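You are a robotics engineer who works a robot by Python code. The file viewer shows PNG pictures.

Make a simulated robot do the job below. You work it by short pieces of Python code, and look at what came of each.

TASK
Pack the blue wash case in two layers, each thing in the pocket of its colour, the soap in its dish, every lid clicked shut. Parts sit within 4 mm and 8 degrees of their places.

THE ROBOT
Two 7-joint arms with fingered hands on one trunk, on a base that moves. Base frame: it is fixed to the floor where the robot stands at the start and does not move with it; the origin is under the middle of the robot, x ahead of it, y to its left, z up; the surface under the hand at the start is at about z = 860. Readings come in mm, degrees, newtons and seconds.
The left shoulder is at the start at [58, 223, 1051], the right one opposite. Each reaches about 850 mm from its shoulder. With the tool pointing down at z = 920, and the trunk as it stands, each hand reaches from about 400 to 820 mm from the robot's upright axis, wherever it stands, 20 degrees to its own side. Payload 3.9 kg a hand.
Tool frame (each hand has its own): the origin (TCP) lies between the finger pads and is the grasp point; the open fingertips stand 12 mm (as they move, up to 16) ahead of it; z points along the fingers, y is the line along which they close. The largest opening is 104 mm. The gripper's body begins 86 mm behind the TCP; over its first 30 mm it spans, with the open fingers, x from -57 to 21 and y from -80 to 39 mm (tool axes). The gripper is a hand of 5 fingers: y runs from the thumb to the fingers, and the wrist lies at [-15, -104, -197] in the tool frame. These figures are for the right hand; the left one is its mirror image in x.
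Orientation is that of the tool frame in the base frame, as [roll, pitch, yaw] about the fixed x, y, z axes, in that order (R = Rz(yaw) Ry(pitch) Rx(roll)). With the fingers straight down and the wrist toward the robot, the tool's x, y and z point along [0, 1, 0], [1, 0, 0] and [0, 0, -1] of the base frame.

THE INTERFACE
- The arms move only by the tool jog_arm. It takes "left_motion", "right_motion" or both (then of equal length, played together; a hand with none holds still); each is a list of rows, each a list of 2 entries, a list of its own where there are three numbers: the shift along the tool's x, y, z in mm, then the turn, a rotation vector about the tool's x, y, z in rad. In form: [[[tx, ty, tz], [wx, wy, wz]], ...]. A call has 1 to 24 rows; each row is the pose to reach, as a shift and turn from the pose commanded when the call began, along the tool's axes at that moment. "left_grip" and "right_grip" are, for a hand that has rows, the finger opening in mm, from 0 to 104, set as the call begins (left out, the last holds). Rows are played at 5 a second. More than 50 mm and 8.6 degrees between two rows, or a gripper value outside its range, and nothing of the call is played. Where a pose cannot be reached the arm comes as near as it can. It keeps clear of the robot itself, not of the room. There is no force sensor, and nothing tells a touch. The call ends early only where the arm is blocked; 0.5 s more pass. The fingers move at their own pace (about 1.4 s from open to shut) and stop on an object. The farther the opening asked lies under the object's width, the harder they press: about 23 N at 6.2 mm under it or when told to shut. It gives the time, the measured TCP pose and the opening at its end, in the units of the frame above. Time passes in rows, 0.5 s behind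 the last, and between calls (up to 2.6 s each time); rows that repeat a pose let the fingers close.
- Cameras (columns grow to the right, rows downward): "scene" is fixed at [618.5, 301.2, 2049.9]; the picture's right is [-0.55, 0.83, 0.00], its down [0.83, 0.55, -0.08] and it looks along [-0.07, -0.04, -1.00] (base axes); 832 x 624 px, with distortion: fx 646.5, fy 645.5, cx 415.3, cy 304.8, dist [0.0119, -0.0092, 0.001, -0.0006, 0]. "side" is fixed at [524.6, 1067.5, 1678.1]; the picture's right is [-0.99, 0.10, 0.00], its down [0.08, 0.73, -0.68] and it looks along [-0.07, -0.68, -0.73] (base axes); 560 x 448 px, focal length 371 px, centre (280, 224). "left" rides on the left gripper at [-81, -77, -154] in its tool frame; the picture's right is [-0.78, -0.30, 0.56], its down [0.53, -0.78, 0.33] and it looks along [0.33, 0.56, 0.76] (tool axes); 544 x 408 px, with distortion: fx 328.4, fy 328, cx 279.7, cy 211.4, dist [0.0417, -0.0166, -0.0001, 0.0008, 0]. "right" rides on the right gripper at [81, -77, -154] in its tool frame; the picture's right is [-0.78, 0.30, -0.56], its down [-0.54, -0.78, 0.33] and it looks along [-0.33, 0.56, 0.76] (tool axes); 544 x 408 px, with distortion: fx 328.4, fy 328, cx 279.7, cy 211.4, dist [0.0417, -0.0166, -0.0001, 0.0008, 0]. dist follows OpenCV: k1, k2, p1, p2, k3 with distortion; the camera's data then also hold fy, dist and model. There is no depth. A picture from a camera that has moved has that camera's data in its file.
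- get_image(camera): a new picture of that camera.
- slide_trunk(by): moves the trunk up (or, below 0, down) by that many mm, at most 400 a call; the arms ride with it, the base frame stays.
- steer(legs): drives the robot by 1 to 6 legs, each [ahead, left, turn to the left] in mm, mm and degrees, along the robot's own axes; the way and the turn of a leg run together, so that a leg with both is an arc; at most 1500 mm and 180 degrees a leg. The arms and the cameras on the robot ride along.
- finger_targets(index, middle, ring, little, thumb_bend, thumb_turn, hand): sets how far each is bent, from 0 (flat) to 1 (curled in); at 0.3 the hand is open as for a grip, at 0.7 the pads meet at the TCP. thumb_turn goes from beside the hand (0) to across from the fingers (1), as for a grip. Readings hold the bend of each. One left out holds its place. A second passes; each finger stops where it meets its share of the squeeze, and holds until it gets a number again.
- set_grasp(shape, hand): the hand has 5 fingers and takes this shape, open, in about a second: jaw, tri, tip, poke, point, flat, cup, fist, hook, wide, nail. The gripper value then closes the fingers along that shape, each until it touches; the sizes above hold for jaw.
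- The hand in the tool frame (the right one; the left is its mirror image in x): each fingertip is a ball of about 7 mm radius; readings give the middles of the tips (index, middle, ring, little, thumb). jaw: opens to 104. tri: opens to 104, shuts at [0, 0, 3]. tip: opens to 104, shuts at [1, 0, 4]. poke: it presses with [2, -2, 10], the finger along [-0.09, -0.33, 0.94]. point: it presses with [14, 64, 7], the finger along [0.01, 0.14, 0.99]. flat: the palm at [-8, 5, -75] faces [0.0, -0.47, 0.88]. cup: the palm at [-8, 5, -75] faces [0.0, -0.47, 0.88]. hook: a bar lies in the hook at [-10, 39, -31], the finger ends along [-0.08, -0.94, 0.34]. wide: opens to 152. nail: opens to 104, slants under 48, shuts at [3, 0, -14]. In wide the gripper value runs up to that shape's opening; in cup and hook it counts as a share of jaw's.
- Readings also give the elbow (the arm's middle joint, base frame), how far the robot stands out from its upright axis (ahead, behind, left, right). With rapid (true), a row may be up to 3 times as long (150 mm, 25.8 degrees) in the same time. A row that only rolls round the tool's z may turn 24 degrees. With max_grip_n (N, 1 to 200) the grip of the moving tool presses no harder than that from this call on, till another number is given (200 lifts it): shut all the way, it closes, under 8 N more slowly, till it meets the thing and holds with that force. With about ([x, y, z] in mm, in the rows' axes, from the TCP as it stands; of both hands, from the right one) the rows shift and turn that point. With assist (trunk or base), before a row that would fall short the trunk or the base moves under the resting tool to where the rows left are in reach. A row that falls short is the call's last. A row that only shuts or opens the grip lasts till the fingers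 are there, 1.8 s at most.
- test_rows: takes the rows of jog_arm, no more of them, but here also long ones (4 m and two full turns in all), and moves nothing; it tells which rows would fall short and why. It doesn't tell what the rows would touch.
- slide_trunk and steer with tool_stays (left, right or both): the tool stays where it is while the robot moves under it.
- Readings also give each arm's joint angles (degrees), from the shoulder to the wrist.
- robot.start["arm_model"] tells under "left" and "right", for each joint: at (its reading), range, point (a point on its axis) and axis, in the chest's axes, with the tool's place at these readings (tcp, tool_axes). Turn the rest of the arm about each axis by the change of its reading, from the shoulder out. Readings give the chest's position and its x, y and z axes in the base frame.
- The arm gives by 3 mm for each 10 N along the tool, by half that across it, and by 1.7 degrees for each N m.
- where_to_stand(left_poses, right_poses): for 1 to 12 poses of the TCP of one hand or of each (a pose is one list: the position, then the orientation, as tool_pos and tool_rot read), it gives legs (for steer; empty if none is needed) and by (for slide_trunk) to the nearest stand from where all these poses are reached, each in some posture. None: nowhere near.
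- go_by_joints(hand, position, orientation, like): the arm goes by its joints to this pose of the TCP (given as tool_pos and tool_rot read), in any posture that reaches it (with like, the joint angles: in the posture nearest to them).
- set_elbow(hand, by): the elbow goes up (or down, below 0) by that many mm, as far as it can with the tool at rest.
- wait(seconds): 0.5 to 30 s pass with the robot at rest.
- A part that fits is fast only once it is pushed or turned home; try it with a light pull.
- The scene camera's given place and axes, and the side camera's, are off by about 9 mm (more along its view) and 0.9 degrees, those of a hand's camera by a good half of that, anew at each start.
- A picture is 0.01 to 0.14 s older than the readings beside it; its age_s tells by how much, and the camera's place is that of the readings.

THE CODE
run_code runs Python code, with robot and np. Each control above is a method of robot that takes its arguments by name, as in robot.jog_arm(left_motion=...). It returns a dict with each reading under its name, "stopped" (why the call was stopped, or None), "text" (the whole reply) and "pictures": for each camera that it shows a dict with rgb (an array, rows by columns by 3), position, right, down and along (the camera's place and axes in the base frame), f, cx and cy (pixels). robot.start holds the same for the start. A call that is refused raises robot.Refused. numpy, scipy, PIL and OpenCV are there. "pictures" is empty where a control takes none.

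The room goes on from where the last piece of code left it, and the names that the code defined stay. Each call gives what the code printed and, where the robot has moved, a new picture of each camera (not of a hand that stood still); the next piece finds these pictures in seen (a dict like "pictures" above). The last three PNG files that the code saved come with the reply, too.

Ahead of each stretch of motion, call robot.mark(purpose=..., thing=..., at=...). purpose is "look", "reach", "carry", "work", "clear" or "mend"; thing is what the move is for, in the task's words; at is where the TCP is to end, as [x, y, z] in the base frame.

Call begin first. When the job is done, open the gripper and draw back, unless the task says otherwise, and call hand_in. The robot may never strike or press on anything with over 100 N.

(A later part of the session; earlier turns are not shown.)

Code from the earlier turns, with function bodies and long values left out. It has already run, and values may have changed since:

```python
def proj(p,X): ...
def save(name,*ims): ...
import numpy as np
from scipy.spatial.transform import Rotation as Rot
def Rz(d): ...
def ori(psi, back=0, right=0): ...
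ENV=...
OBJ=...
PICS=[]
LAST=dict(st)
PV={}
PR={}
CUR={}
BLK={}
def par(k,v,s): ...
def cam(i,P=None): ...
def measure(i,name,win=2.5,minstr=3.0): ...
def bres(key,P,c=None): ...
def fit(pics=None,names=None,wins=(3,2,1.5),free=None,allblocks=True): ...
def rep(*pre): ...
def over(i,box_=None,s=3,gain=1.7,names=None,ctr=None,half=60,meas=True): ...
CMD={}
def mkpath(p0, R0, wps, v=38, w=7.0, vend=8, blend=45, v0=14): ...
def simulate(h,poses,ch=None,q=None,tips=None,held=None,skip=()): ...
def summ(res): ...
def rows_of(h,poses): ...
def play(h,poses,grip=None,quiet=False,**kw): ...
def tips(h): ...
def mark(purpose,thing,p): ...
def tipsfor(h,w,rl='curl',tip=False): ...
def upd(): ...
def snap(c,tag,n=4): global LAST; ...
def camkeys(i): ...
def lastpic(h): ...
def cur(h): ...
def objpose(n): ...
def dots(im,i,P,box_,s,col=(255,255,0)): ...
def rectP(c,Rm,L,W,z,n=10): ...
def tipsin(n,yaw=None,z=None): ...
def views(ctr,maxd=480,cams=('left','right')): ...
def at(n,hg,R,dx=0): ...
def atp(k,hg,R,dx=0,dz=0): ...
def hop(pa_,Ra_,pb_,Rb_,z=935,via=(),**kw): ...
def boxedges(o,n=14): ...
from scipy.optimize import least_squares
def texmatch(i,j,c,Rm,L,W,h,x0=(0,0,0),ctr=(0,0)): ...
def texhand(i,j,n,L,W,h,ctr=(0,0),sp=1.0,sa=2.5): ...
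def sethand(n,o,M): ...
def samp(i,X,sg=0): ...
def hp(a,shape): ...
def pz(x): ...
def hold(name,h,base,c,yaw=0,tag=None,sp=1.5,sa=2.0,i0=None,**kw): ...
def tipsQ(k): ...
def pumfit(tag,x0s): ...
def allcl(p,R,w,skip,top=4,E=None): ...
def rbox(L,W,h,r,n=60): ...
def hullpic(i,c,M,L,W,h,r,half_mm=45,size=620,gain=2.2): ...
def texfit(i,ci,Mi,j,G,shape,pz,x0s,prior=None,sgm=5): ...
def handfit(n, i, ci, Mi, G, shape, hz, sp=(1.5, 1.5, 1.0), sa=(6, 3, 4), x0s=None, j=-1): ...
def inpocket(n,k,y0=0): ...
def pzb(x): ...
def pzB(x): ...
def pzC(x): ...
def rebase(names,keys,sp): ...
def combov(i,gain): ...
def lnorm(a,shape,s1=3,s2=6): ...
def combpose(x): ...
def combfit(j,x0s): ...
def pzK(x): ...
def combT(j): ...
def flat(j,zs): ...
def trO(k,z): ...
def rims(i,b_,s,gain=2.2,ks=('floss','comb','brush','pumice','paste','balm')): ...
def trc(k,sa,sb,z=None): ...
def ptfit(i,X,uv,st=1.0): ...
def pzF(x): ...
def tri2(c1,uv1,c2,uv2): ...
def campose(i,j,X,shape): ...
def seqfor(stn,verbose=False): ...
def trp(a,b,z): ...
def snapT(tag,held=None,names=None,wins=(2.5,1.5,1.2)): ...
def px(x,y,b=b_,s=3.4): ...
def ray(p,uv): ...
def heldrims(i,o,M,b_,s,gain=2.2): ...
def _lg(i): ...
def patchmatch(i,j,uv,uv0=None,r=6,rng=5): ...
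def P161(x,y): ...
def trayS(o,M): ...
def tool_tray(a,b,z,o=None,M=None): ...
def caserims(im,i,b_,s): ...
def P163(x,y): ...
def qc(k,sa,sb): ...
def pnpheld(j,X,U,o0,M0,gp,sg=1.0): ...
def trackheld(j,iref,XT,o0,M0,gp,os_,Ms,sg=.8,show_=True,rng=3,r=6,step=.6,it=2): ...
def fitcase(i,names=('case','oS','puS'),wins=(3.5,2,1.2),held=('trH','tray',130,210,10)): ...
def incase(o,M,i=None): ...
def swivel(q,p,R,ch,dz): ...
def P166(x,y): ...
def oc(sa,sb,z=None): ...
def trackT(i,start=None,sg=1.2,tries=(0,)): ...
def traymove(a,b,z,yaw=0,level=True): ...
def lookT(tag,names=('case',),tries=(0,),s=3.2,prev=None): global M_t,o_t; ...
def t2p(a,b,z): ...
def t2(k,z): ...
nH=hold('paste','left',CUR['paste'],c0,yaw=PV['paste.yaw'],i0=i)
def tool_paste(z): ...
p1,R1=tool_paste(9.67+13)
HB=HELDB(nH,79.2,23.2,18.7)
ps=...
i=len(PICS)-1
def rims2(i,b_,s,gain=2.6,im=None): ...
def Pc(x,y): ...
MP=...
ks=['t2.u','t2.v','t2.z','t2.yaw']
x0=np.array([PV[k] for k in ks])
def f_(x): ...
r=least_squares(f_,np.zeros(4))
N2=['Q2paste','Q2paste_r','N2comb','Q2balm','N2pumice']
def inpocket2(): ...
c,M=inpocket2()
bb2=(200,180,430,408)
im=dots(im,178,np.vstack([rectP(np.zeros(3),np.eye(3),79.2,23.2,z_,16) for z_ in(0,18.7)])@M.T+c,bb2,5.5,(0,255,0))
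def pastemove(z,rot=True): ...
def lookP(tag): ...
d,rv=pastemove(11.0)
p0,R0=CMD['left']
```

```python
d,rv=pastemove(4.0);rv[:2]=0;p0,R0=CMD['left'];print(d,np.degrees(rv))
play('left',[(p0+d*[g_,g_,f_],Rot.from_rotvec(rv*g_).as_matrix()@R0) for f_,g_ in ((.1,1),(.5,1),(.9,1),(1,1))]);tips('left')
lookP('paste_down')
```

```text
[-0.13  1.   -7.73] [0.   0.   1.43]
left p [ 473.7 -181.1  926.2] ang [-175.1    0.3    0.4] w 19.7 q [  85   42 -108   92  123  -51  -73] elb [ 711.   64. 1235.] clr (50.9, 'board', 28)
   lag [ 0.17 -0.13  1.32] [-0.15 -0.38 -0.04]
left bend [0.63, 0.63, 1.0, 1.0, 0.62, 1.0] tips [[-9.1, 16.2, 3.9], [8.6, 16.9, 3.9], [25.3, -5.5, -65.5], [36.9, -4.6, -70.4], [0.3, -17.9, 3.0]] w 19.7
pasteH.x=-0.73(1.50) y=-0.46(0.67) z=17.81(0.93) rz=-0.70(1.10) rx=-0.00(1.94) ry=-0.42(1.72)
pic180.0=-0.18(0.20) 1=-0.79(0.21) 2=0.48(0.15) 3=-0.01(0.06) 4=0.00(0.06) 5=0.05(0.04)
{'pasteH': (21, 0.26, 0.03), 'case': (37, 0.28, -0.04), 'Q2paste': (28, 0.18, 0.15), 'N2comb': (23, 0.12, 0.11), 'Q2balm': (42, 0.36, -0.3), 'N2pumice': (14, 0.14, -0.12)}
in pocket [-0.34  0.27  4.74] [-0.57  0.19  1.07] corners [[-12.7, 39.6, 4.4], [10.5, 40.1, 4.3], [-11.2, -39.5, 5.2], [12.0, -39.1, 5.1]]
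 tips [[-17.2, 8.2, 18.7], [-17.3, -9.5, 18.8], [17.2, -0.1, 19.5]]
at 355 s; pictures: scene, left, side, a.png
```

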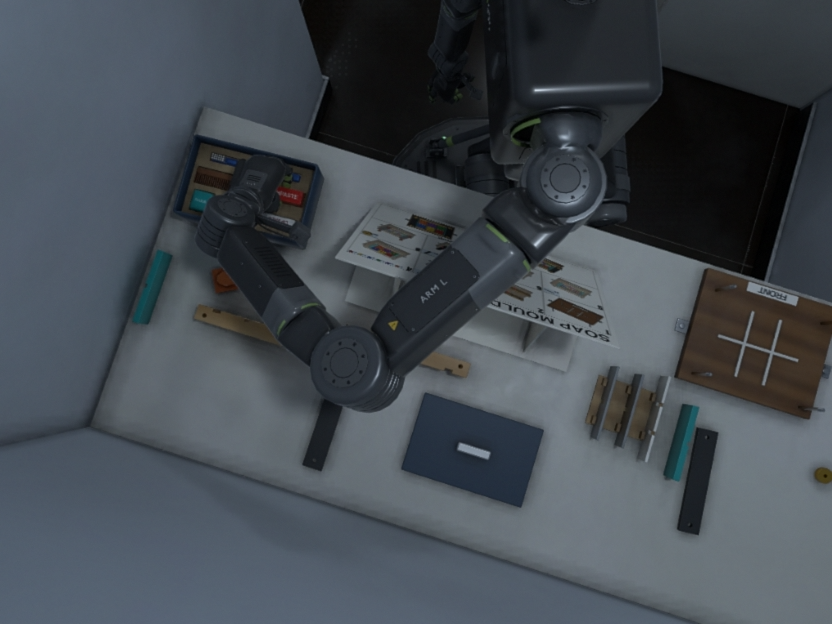

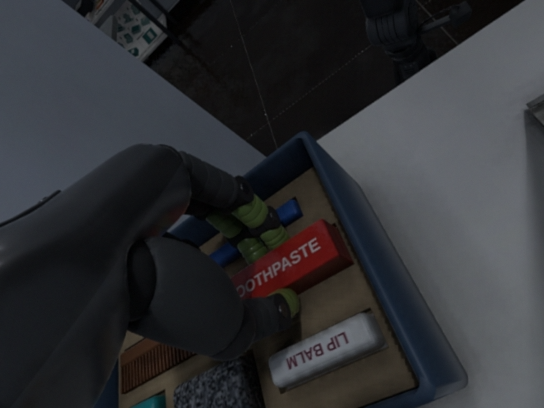

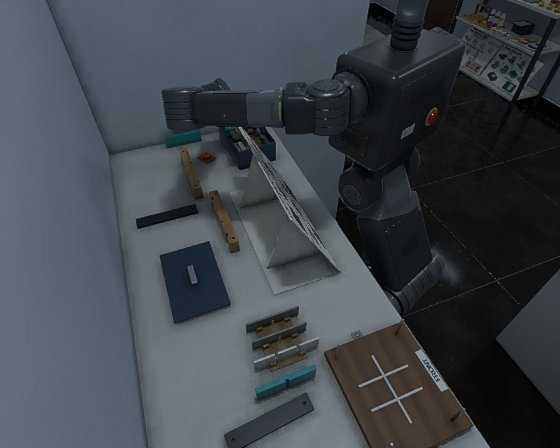

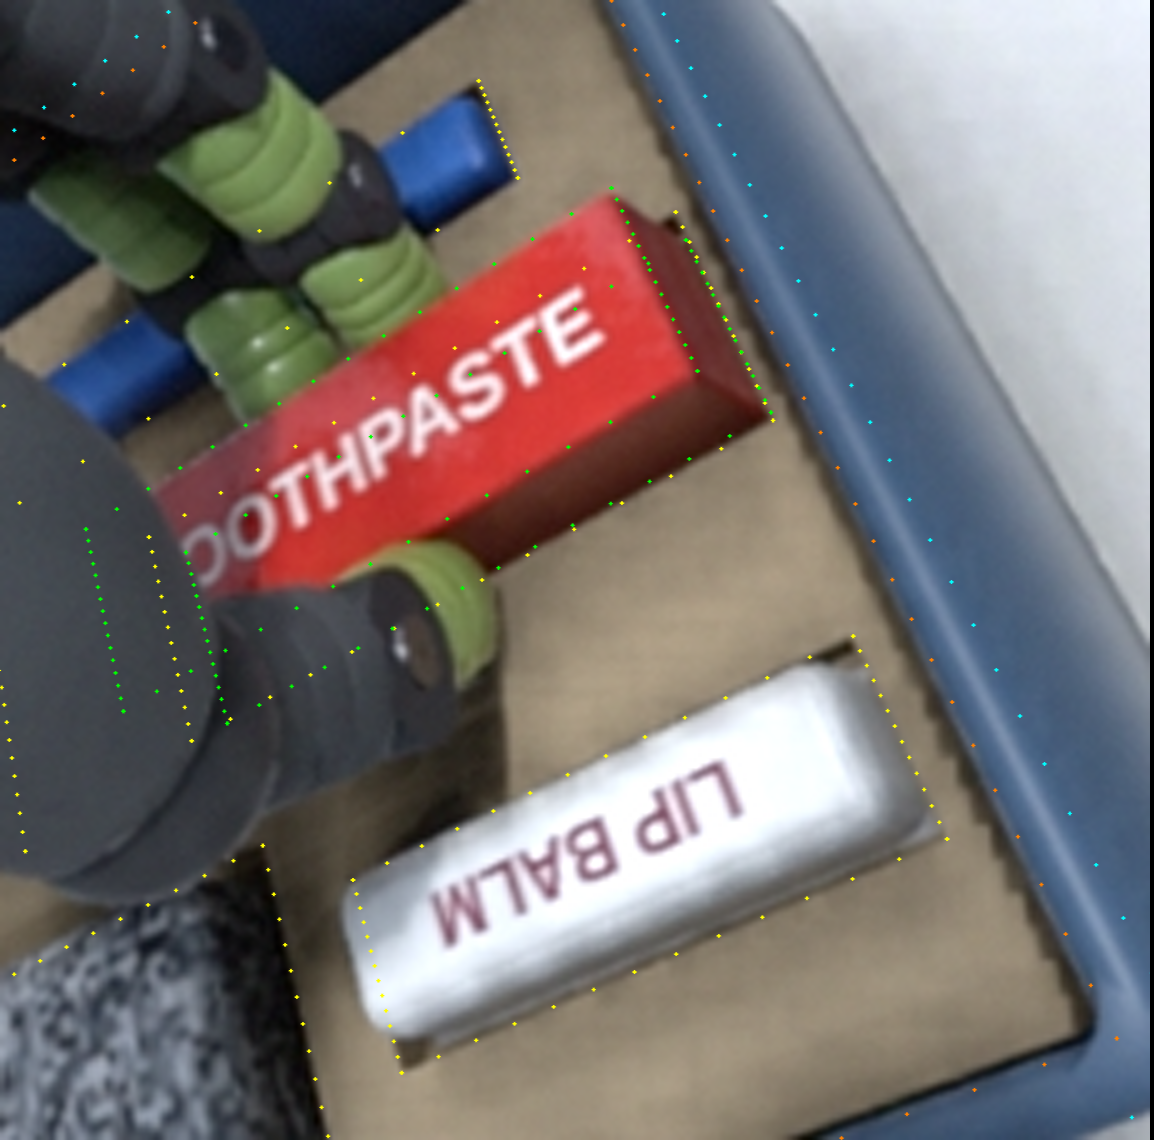

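```python
p,R=CMD['left'];mark('clear','toothpaste',p)
play('left',[(p,R)],grip=28.5);tips('left')
i=lookP('paste_released')
print(CUR['clid']);print(views(np.array([800,276,885.])))
```

```text
left p [ 473.6 -181.3  926. ] ang [-175.1    0.3    0.4] w 30.2 q [  85   42 -108   92  123  -51  -73] elb [ 711.   64. 1235.] clr (50.5, 'board', 28)
   lag [ 0.02 -0.3   1.12] [-0.15 -0.38 -0.04]
left bend [0.59, 0.59, 1.0, 1.0, 0.58, 1.0] tips [[-9.2, 21.1, 4.0], [8.4, 22.0, 4.1], [25.3, -5.5, -65.5], [36.9, -4.6, -70.4], [0.0, -22.2, 1.7]] w 30.2
pasteH.x=-0.73(1.50) y=-0.32(0.67) z=17.77(0.93) rz=-1.00(1.10) rx=0.05(1.94) ry=-0.60(1.72)
pic181.0=-0.15(0.20) 1=-0.77(0.21) 2=0.59(0.15) 3=-0.02(0.06) 4=0.01(0.06) 5=0.04(0.04)
{'pasteH': (27, 0.22, 0.02), 'case': (37, 0.23, -0.03), 'Q2paste': (28, 0.2, 0.18), 'N2comb': (19, 0.12, 0.1), 'Q2balm': (42, 0.31, -0.28), 'N2pumice': (10, 0.16, -0.11)}
in pocket [-0.63  0.07  4.53] [-0.8   0.14  0.77] corners [[-12.8, 39.5, 4.0], [10.4, 39.8, 4.0], [-11.7, -39.7, 5.1], [11.5, -39.4, 5.1]]
 tips [[-22.2, 8.0, 18.3], [-22.6, -9.6, 18.4], [21.3, 0.1, 20.5]]
{'u': 'clid.u', 'v': 'clid.v', 'yaw': 'clid.yaw', 'L': 'clid.L', 'W': 'clid.W', 'z0': 'T.z', 'z1': ('T.z', 'clid.h'), 'rho': 0.5, 'cr': 2, 'own': ('clid',), 'mode': 'topfar', 'lw': 1}
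[]
at 356 s; pictures: scene, left, side, a.png
```

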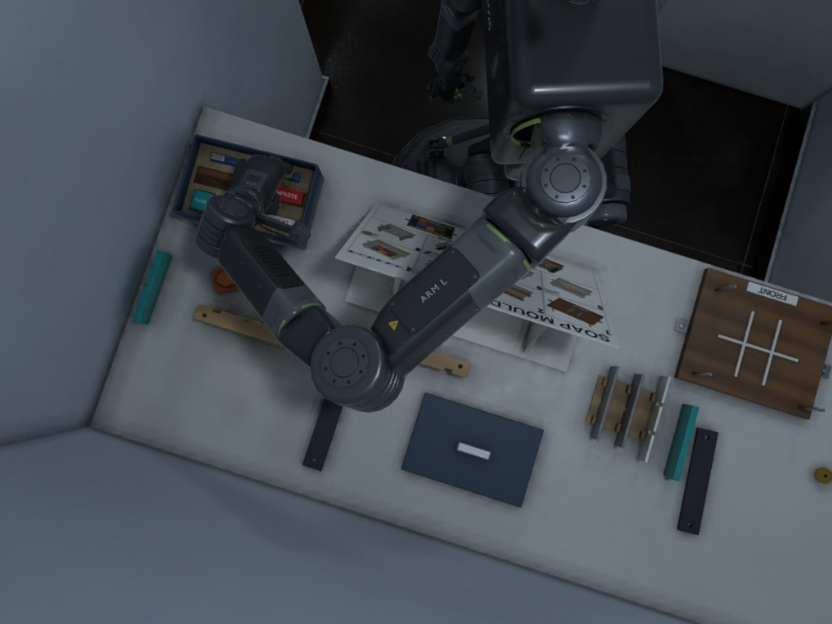

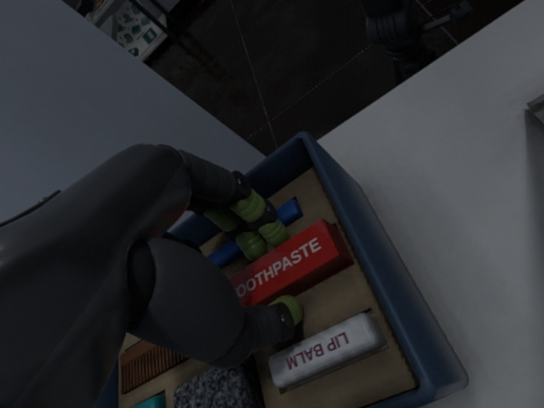

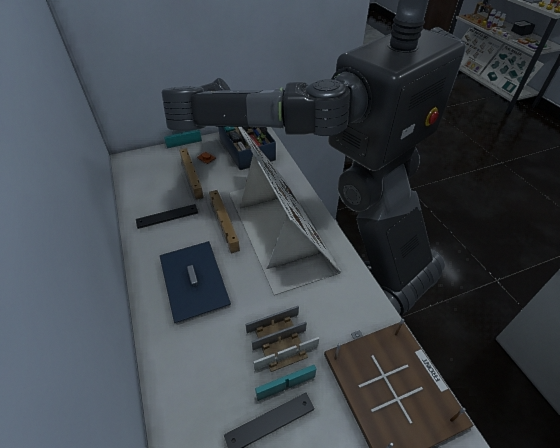

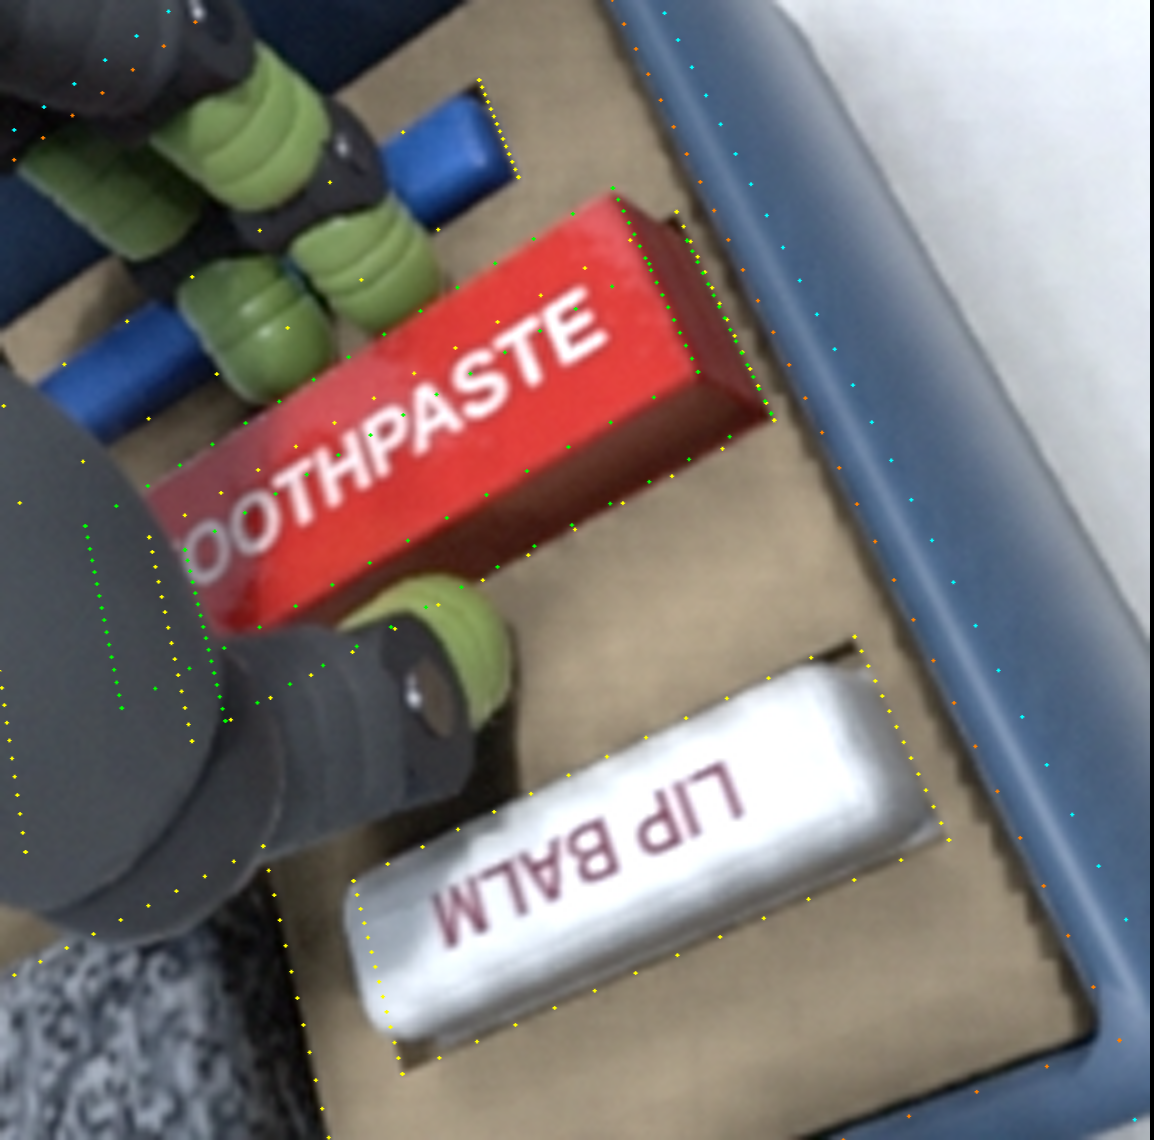

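```python
c,M=objpose(nH);OBJ['pasteT']=('box',t2('paste',3.7+9.35),np.array([11.6,39.6,9.35]),Rz(PV['t2.yaw']));CUR[nH]['t']=(177,181);EE={**ENV,**OBJ}
snap('scene','lid',8);i_s=len(PICS)-1;snap('side','lid',8);i_d=len(PICS)-1
save('a.png',over(i_s,(390,380,560,520),5.5,gain=2.2,names=[]),over(i_d,(150,235,245,330),8,gain=2.2,names=[]))
print(ENV['wallB'])
p0,R0=CMD['left'];T_=tipsfor('left',28)
for psi,bk in ((-180.25,0),(-180.25,-3),(-180.25,-6),(-0.25,0),(-0.25,-10)):
    Rl=ori(psi,bk);pl=np.array([800.7,273.2,PV['T.z']+10.1+14])
    Rm=ori(psi,min(bk,-6)) if psi<-90 else ori(-90)
    ps=mkpath(p0,R0,[(np.r_[p0[:2],990],R0),(np.array([690,-190,990]),R0 if psi<-90 else ori(-140)),(np.array([770,50,965]),Rm),(np.r_[pl[:2]+[-5,0],940],Rl),(pl,Rl)],blend=40)
    res=simulate('left',ps,tips=T_,skip=('table','clid','tray','paste','brush','balm'));print(psi,bk);summ(res);print('   end',res[-1]['arm'],res[-1]['hand'],round(res[-1]['m']))
```

```text
('box', array([1467.,  301., 1000.]), array([ 500., 1500., 1500.]), array([[1., 0., 0.],
       [0., 1., 0.],
       [0., 0., 1.]]))
-180.25 0
rows 25 ikerr 0.0 margin 23 arm (6.4, 'wallB', 24) hand (17.9, 'case_near', 0) held (999, '', 0) other 336 qend [  87  105 -124   79  123  -84 -148]
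   end (6.4, 'wallB', 36) (42.4, 'wallB', 60) 23
-180.25 -3
rows 25 ikerr 0.0 margin 24 arm (16.2, 'wallB', 24) hand (17.9, 'case_near', 0) held (999, '', 0) other 336 qend [  87  107 -123   82  119  -82 -145]
   end (16.2, 'wallB', 36) (51.6, 'wallB', 60) 24
-180.25 -6
rows 25 ikerr 0.0 margin 25 arm (26.3, 'wallB', 24) hand (17.9, 'case_near', 0) held (999, '', 0) other 336 qend [  88  109 -122   86  116  -80 -143]
   end (26.3, 'wallB', 36) (61.1, 'wallB', 60) 25
-0.25 0
rows 32 ikerr 0.0 margin 3 arm (3.6, 'board', 31) hand (18.0, 'case_near', 0) held (999, '', 0) other 336 qend [ 106  144 -131  124   23  -58   76]
   end (3.6, 'board', 27) (91.0, 'bar2', 41) 3
-0.25 -10
rows 32 ikerr 0.0 margin 8 arm (36.9, 'board', 31) hand (18.0, 'case_near', 0) held (999, '', 0) other 336 qend [ 101  137 -126  120   40  -58   71]
   end (36.9, 'board', 26) (97.1, 'bar2', 42) 10
at 356 s; pictures: a.png
```

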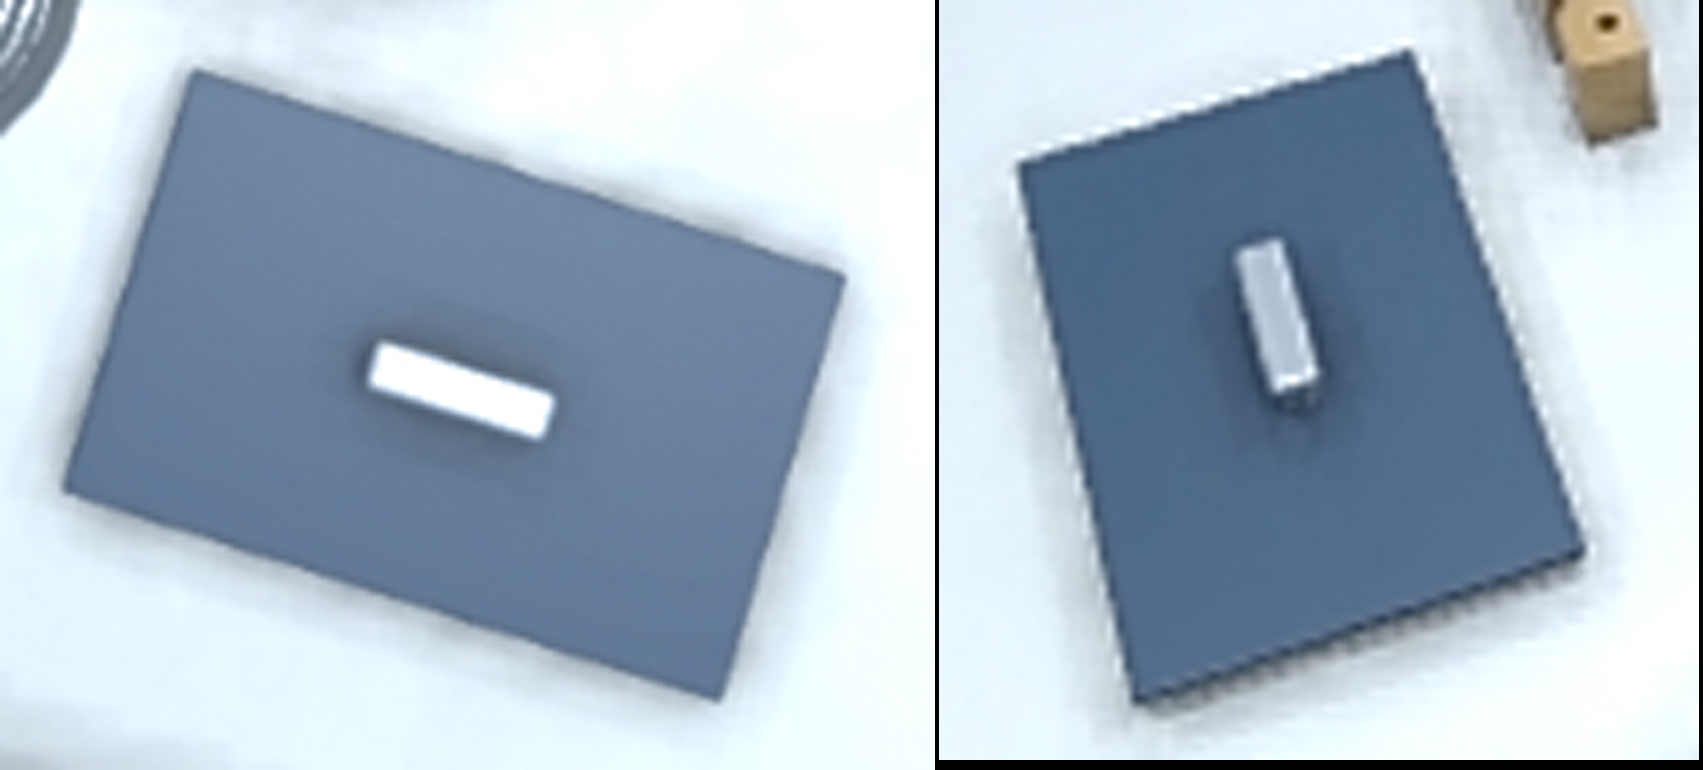

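```python
Rl=ori(-180.25,-4);pl=np.array([800.7,273.2,PV['T.z']+10.1+14.5])
ps=mkpath(p0,R0,[(np.r_[p0[:2],988],R0),(np.array([690,-195,988]),ori(-177,-2)),(np.array([770,50,965]),ori(-180,-6)),(np.r_[pl[:2]+[-6,0],935],ori(-180.25,-5)),(pl+[0,0,30],Rl)],blend=40,v=44,v0=12)
res=simulate('left',ps,tips=T_,skip=('table','tray','paste','brush','balm'));summ(res);print([(r['arm'][0],r['hand'][0]) for r in res])
t_=robot.test_rows(left_motion=rows_of('left',ps))['text'];print(t_[:200])
if t_.startswith('every row is in reach') and len(ps)<=24:
    mark('reach','case lid',pl)
    play('left',ps);tips('left')
    snap('left','over_lid');i=len(PICS)-1
    save('a.png',over(i,(0,0,544,408),3.2,gain=2.2,names=[]))
    snap('scene','packed',8);save('b.png',over(len(PICS)-1,(160,120,340,260),7,gain=2.2,names=[]))
```

```text
rows 22 ikerr 0.0 margin 26 arm (19.1, 'wallB', 21) hand (16.2, 'clidh', 21) held (999, '', 0) other 336 qend [  88  111 -116   86  115  -87 -142]
[(54.3, 17.1), (65.2, 32.3), (79.7, 43.0), (80.0, 38.5), (79.4, 38.3), (78.6, 50.5), (77.3, 76.2), (76.8, 72.0), (78.5, 68.7), (80.6, 63.2), (81.9, 59.3), (78.8, 55.5), (68.6, 58.8), (59.2, 78.0), (52.6, 79.0), (47.0, 76.5), (41.5, 66.1), (36.2, 55.6), (31.2, 40.1), (27.5, 34.4), (22.4, 23.3), (19.1, 16.2)]
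every row is in reach
left fingertips at the last pose, as now bent (base frame): [[671.0, 487.0, 910.0], [674.0, 470.0, 910.0], [700.0, 460.0, 981.0], [703.0, 448.0, 986.0], [714.0, 490.0, 915.0]]
left p [800.2 274.6 915.4] ang [179.8  -4.4   0.3] w 29.2 q [  89  112 -115   88  114  -88 -140] elb [ 684.  437. 1256.] clr (23.4, 'wallB', 36)
   lag [-0.52  1.38  0.73] [-0.3  -0.4   0.05]
left bend [0.59, 0.59, 0.95, 0.96, 0.58, 1.0] tips [[-9.2, 21.1, 4.0], [8.4, 20.8, 4.0], [24.7, -6.4, -54.6], [36.3, -8.2, -62.0], [0.4, -22.0, 3.2]] w 29.2
at 361 s; pictures: scene, left, side, a.png, b.png
```

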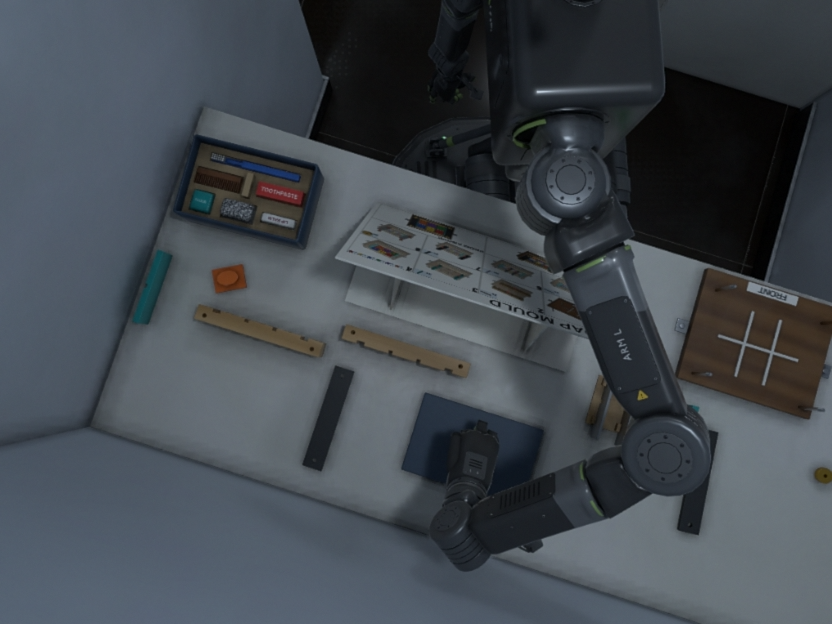

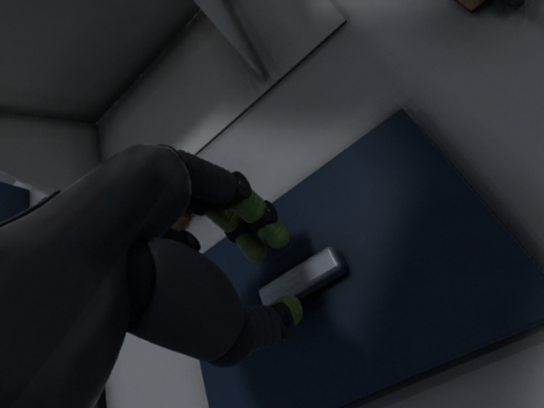

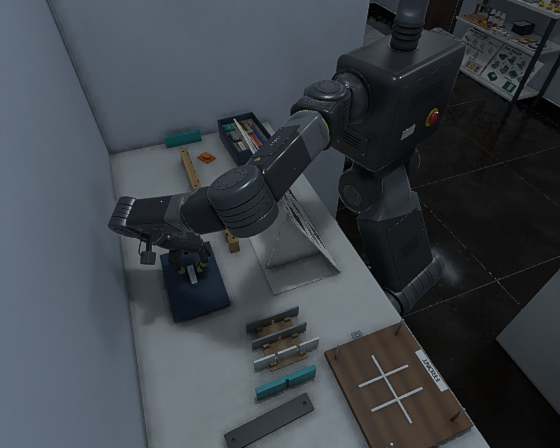

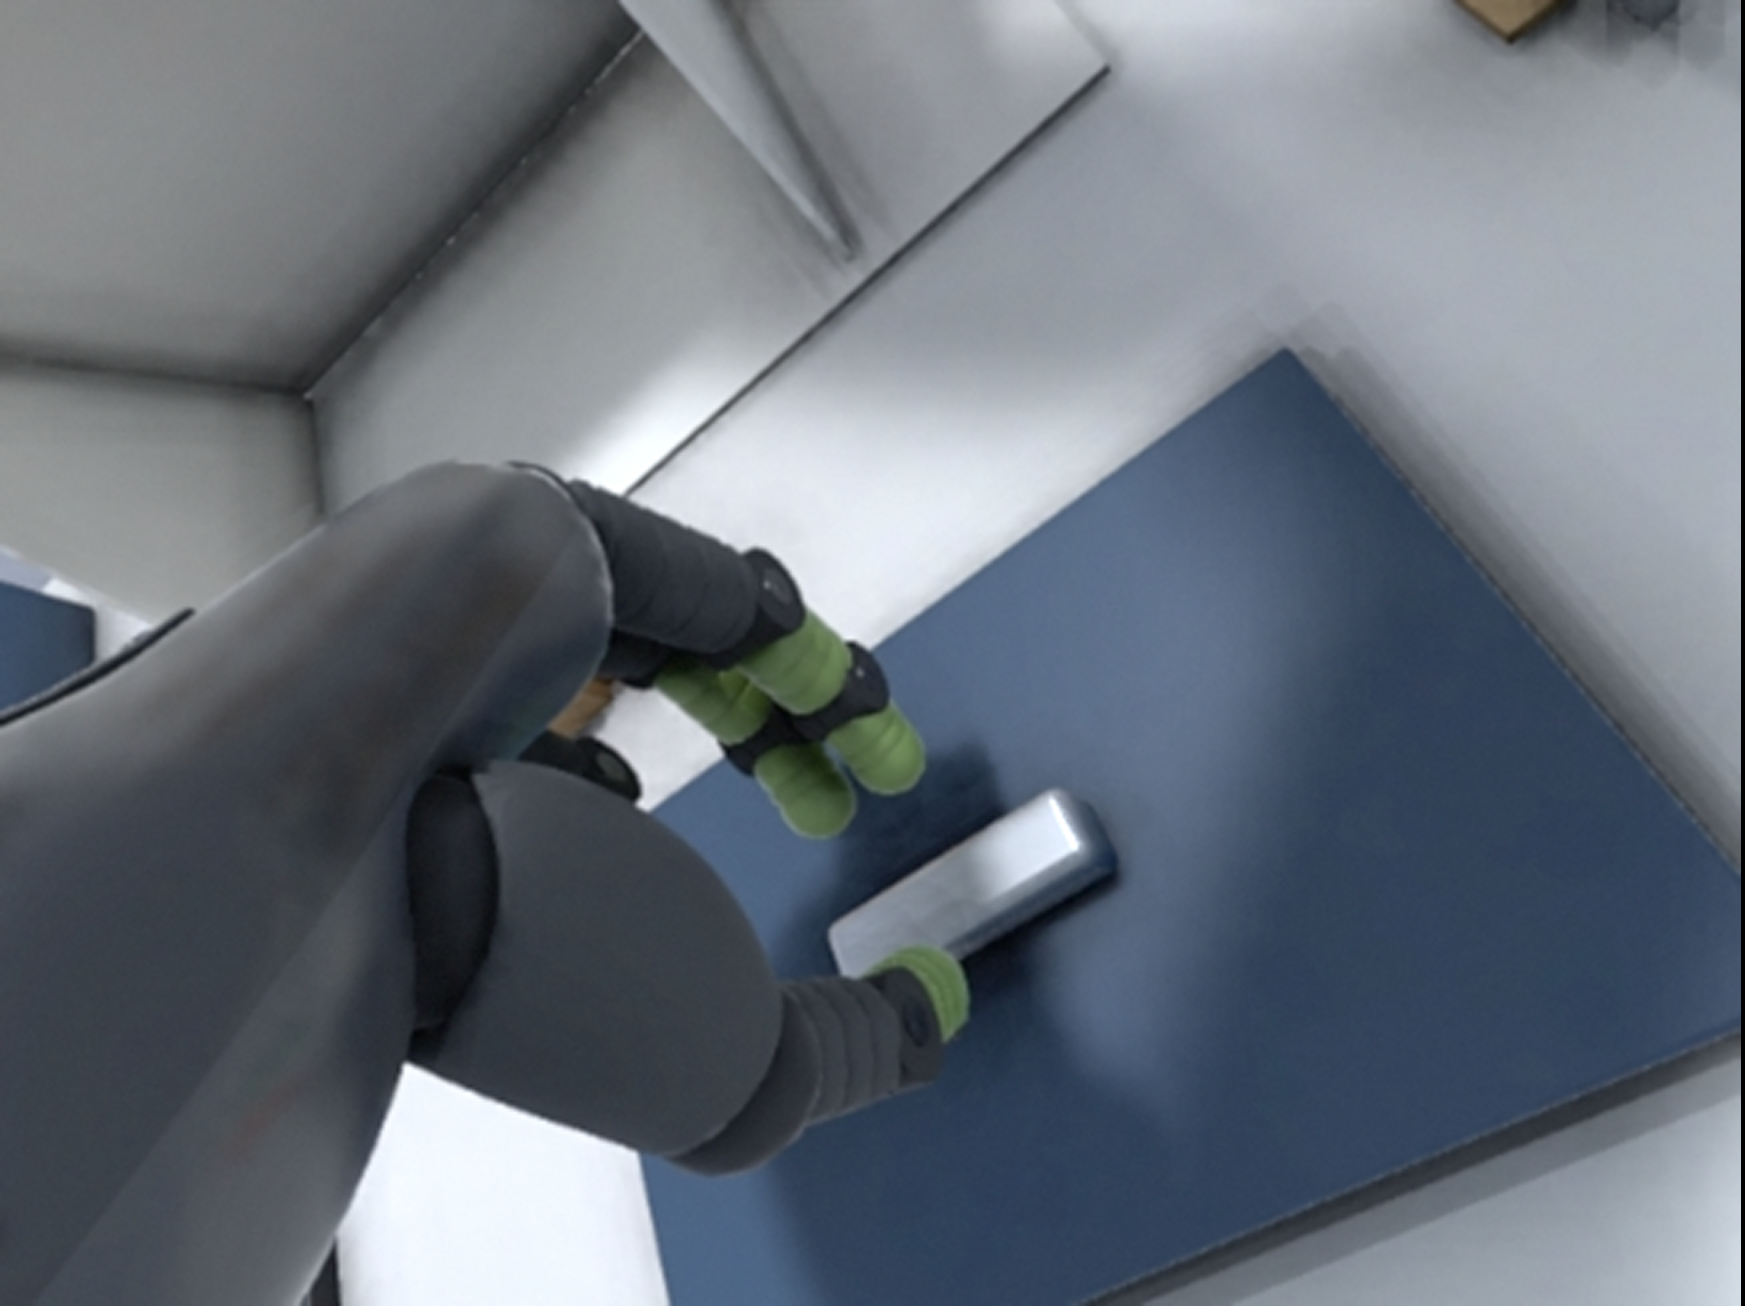

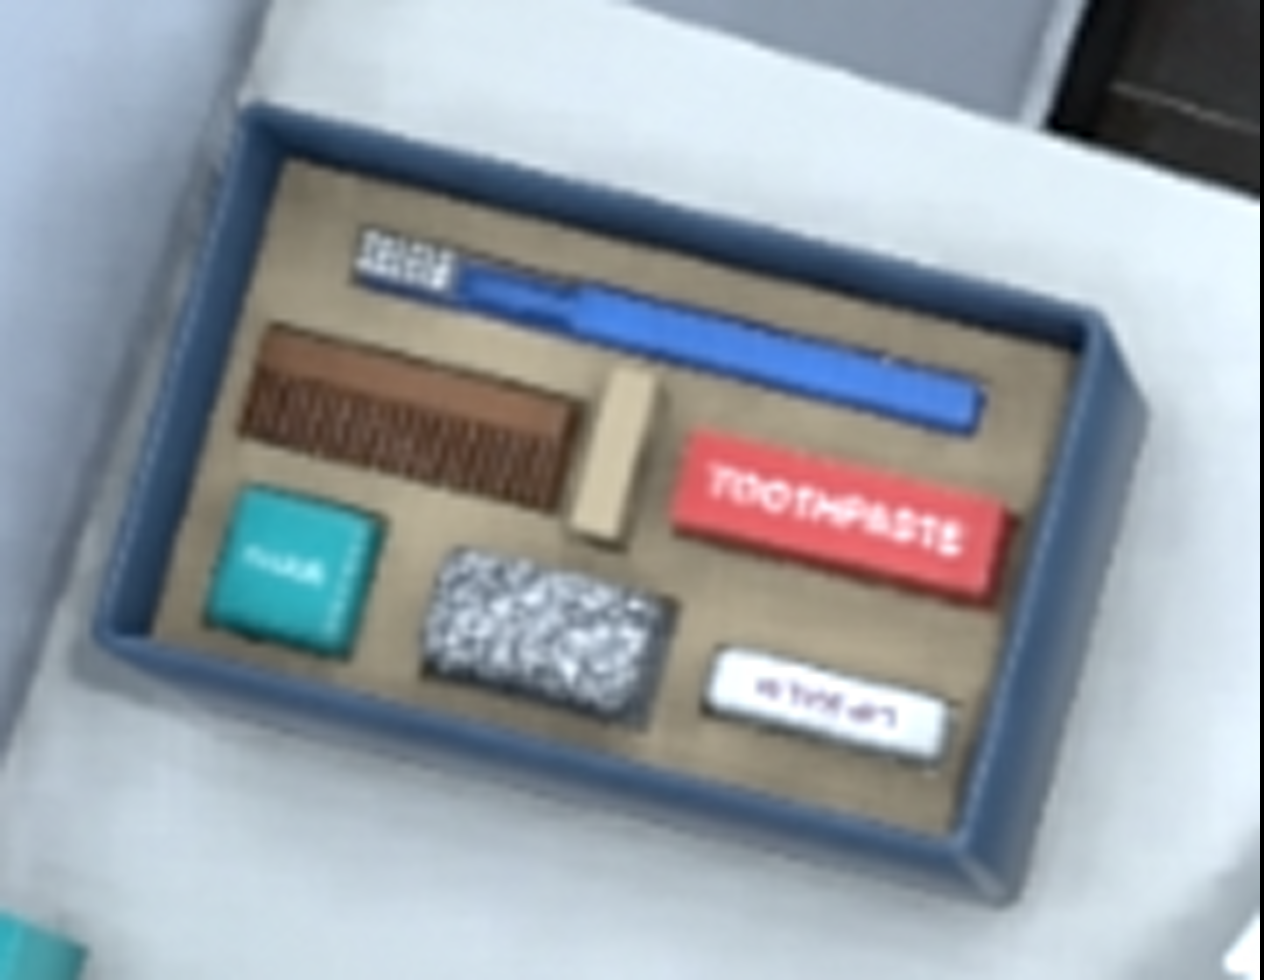

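```python
i=184
CUR['clidN']={**CUR['clid'],'mode':'topnear','t':(184,1e9),'cams':('left',)}
for k,x,s0 in (('lh.a',0,1.5),('lh.b',0,1.5),('lh.L',15,2),('lh.W',57,3),('lh.h',30,4),('clid.t',4,2)):par(k,x,s0)
CUR['lh']=dict(fr=('pl','clid.u','clid.v','clid.yaw'),u='lh.a',v='lh.b',L='lh.L',W='lh.W',z0=('T.z','clid.h'),z1=('T.z','lh.h'),rho=1.5,cr=3,mode='topfar',own=('clid','clidh'),lw=1,sig=.35,t=(182,1e9))
measure(i,'clid',4);fit(pics=[i],names=['clid'],wins=(4,2.5,1.5),free=lambda k:k.startswith('pic'),allblocks=False);rep(f'pic{i}')
print({b[1]:(len(BLK[b]['s']),round(float(np.sqrt(np.mean(bres(b,PV)**2))),2)) for b in BLK if b[0]==i})
def lp(a,b,z):return np.array([PV['clid.u'],PV['clid.v'],PV['T.z']+z])+Rz(PV['clid.yaw'])@[a,b,0]
def lidov(i,b_,s,gain=2.4):
    im=over(i,b_,s,gain=gain,names=[]);im=dots(im,i,rectP(lp(0,0,0),Rz(PV['clid.yaw']),PV['clid.L'],PV['clid.W'],PV['clid.h'],40),b_,s,(255,255,0))
    for z_,cl in((PV['lh.h'],(255,0,0)),(PV['clid.h'],(0,255,0))):im=dots(im,i,rectP(lp(PV['lh.a'],PV['lh.b'],0),Rz(PV['clid.yaw']),PV['lh.L'],PV['lh.W'],z_,10),b_,s,cl)
    return im
save('a.png',lidov(i,(180,90,544,408),4.2))
save('b.png',lidov(i,(245,225,365,325),8,gain=3),lidov(182,(445,435,505,470),12,gain=1.3))
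save('c.png',lidov(183,(175,255,210,295),20,gain=1.8))
```

```text
pic184.0=-0.82(0.28) 1=-0.18(0.24) 2=0.80(0.14) 3=-0.03(0.06) 4=0.12(0.06) 5=-0.01(0.06)
{'clid': (61, 0.33)}
at 361 s; pictures: a.png, b.png, c.png
```

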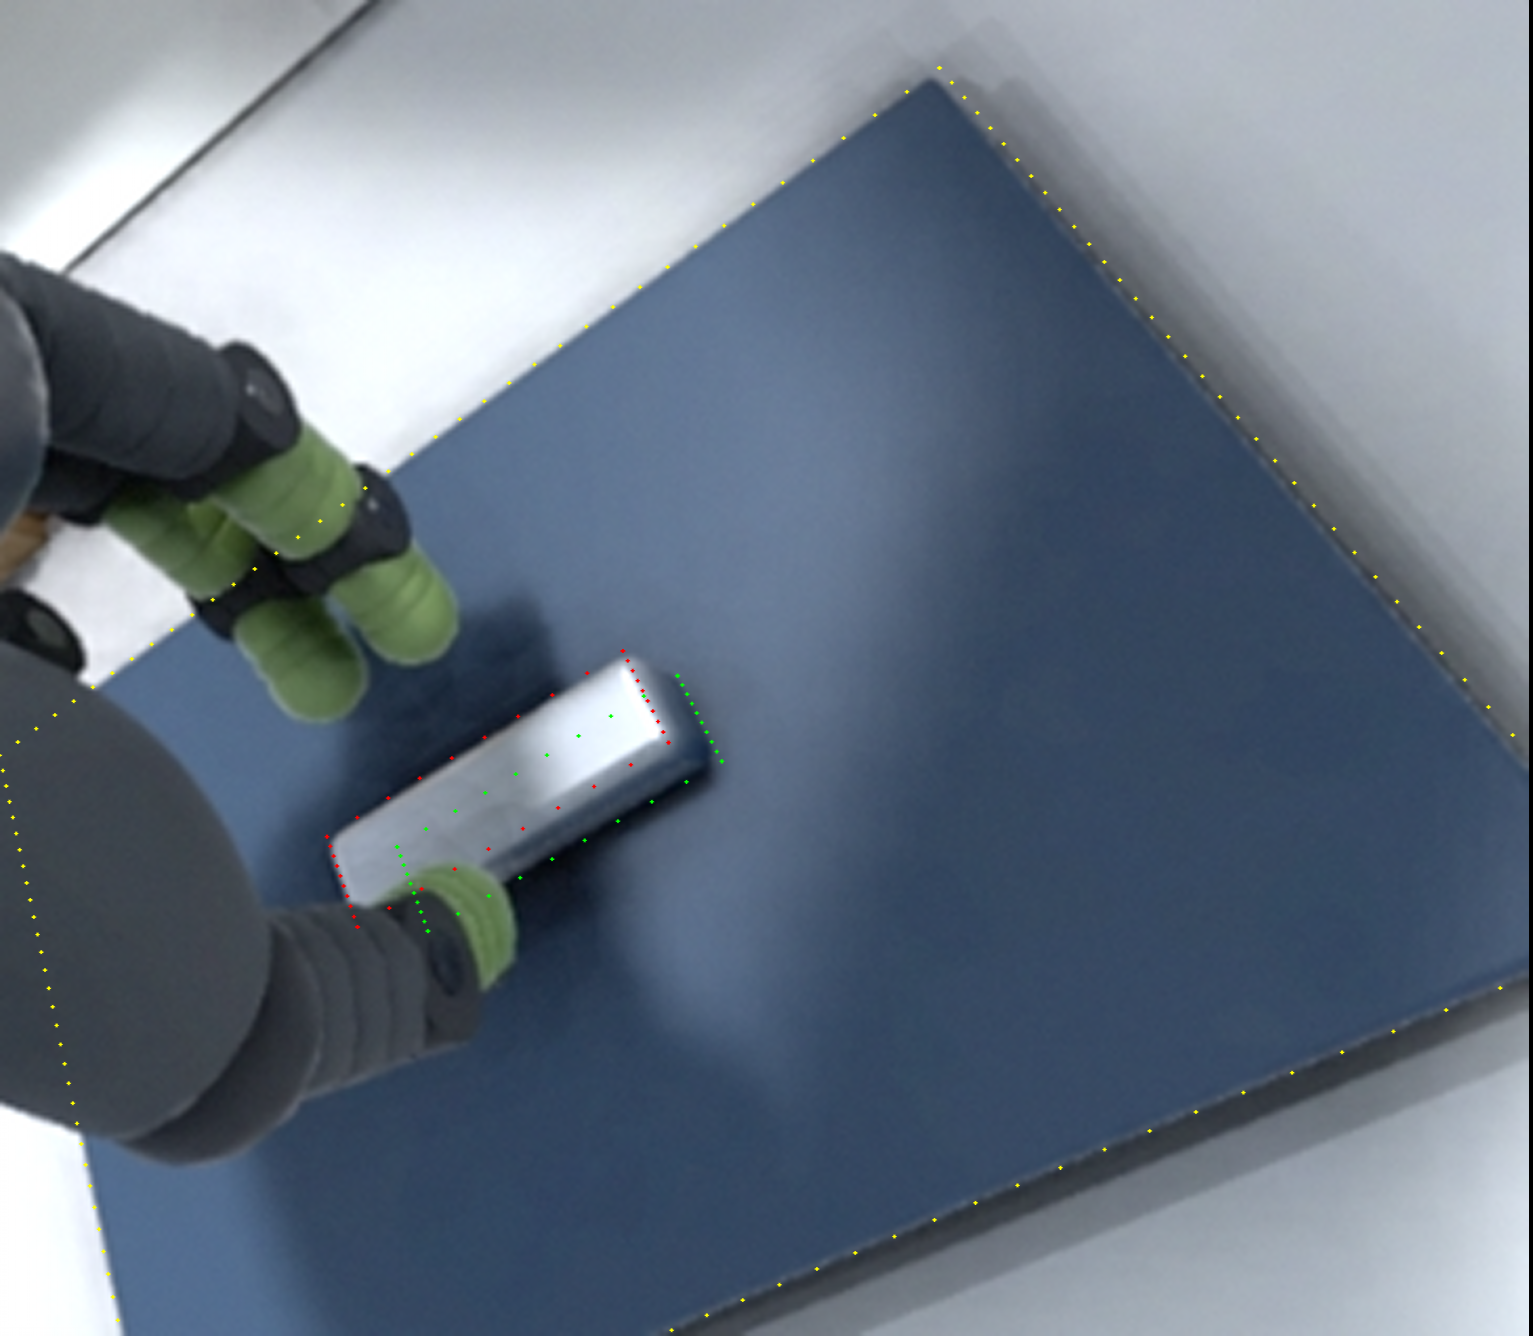

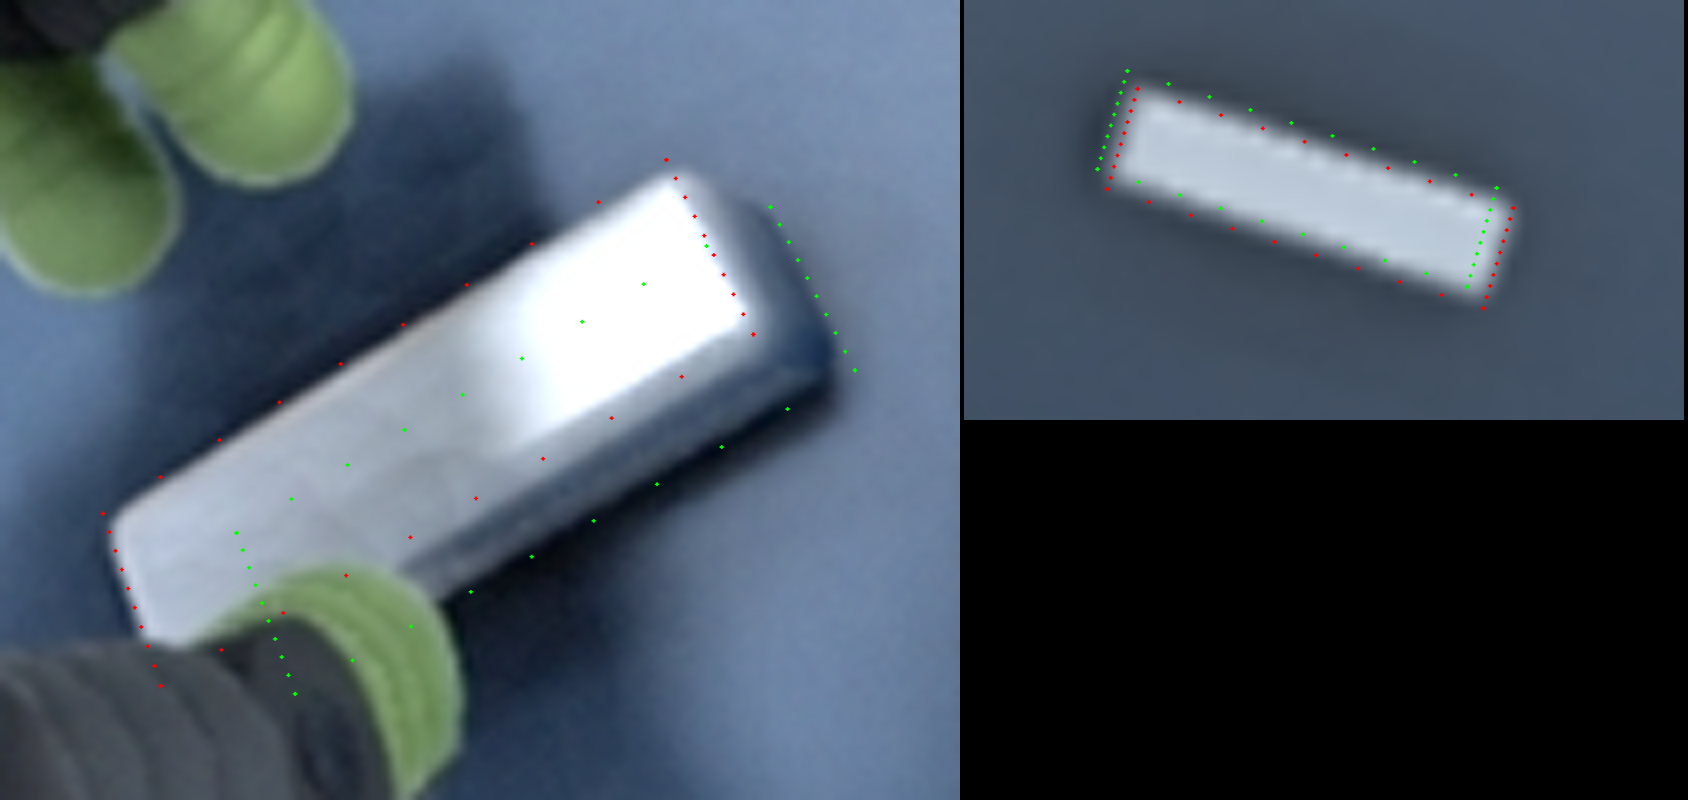

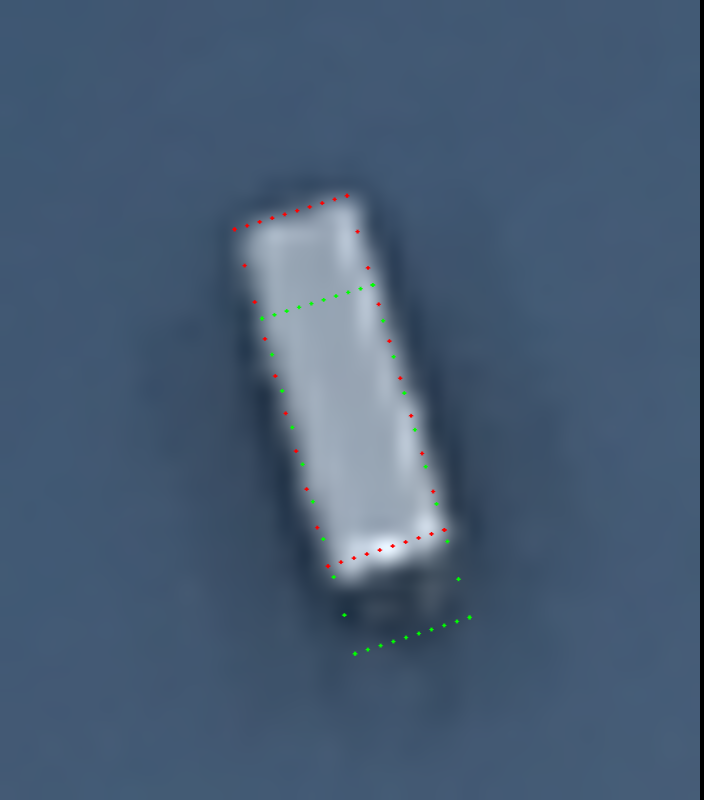

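```python
CUR['clid']['t']=(0,183)
CUR['clid2']={**CUR['clid'],'t':(184,1e9),'cams':('left',),'lw':.25,'mode':'sil','z0':('T.z',6.5),'cr':4}
for b in [b for b in BLK if b[0]==184]:BLK.pop(b)
print(PR['clid.L'],PR['clid.W'],PR['clid.h'])
fit(pics=[184],names=['clid2'],wins=(2.5,1.5,1.2),free=lambda k:k.startswith('pic'),allblocks=False);rep('pic184')
def edgerep(i,n):
    B=BLK[(i,n)];r_=bres((i,n),PV);e=np.floor(B['s']).astype(int);print(n,[(k,int((e==k).sum()),round(float(r_[e==k].mean()),2),round(float(r_[e==k].std()),2)) for k in range(4) if (e==k).any()])
edgerep(184,'clid2')
for k,x in (('lh.L',16),('lh.W',59.5),('lh.h',29)):PV[k]=x
bx=[(385,95,455,165),(480,290,544,354),(190,340,254,404),(270,150,334,214)]
save('a.png',*[lidov(184,b_,7,gain=3) for b_ in bx])
tipsin('clid');print(cur('left')[0]-lp(0,0,0))
```

```text
(140.5, 3.0) (222.0, 3.0) (8.0, 3.0)
pic184.0=-0.49(0.29) 1=-0.62(0.28) 2=0.29(0.17) 3=-0.03(0.06) 4=0.09(0.06) 5=-0.07(0.05)
clid2 [(0, 8, -0.18, 0.12), (1, 3, 0.58, 0.12), (2, 18, -0.09, 0.06), (3, 5, 0.4, 0.04)]
tips [[-21.9, 9.5, 50.5], [-21.6, -8.1, 50.6], [21.0, -0.0, 54.5]] [179.85  -4.22   0.28]
[-1.15  0.34 56.05]
at 361 s; pictures: a.png
```

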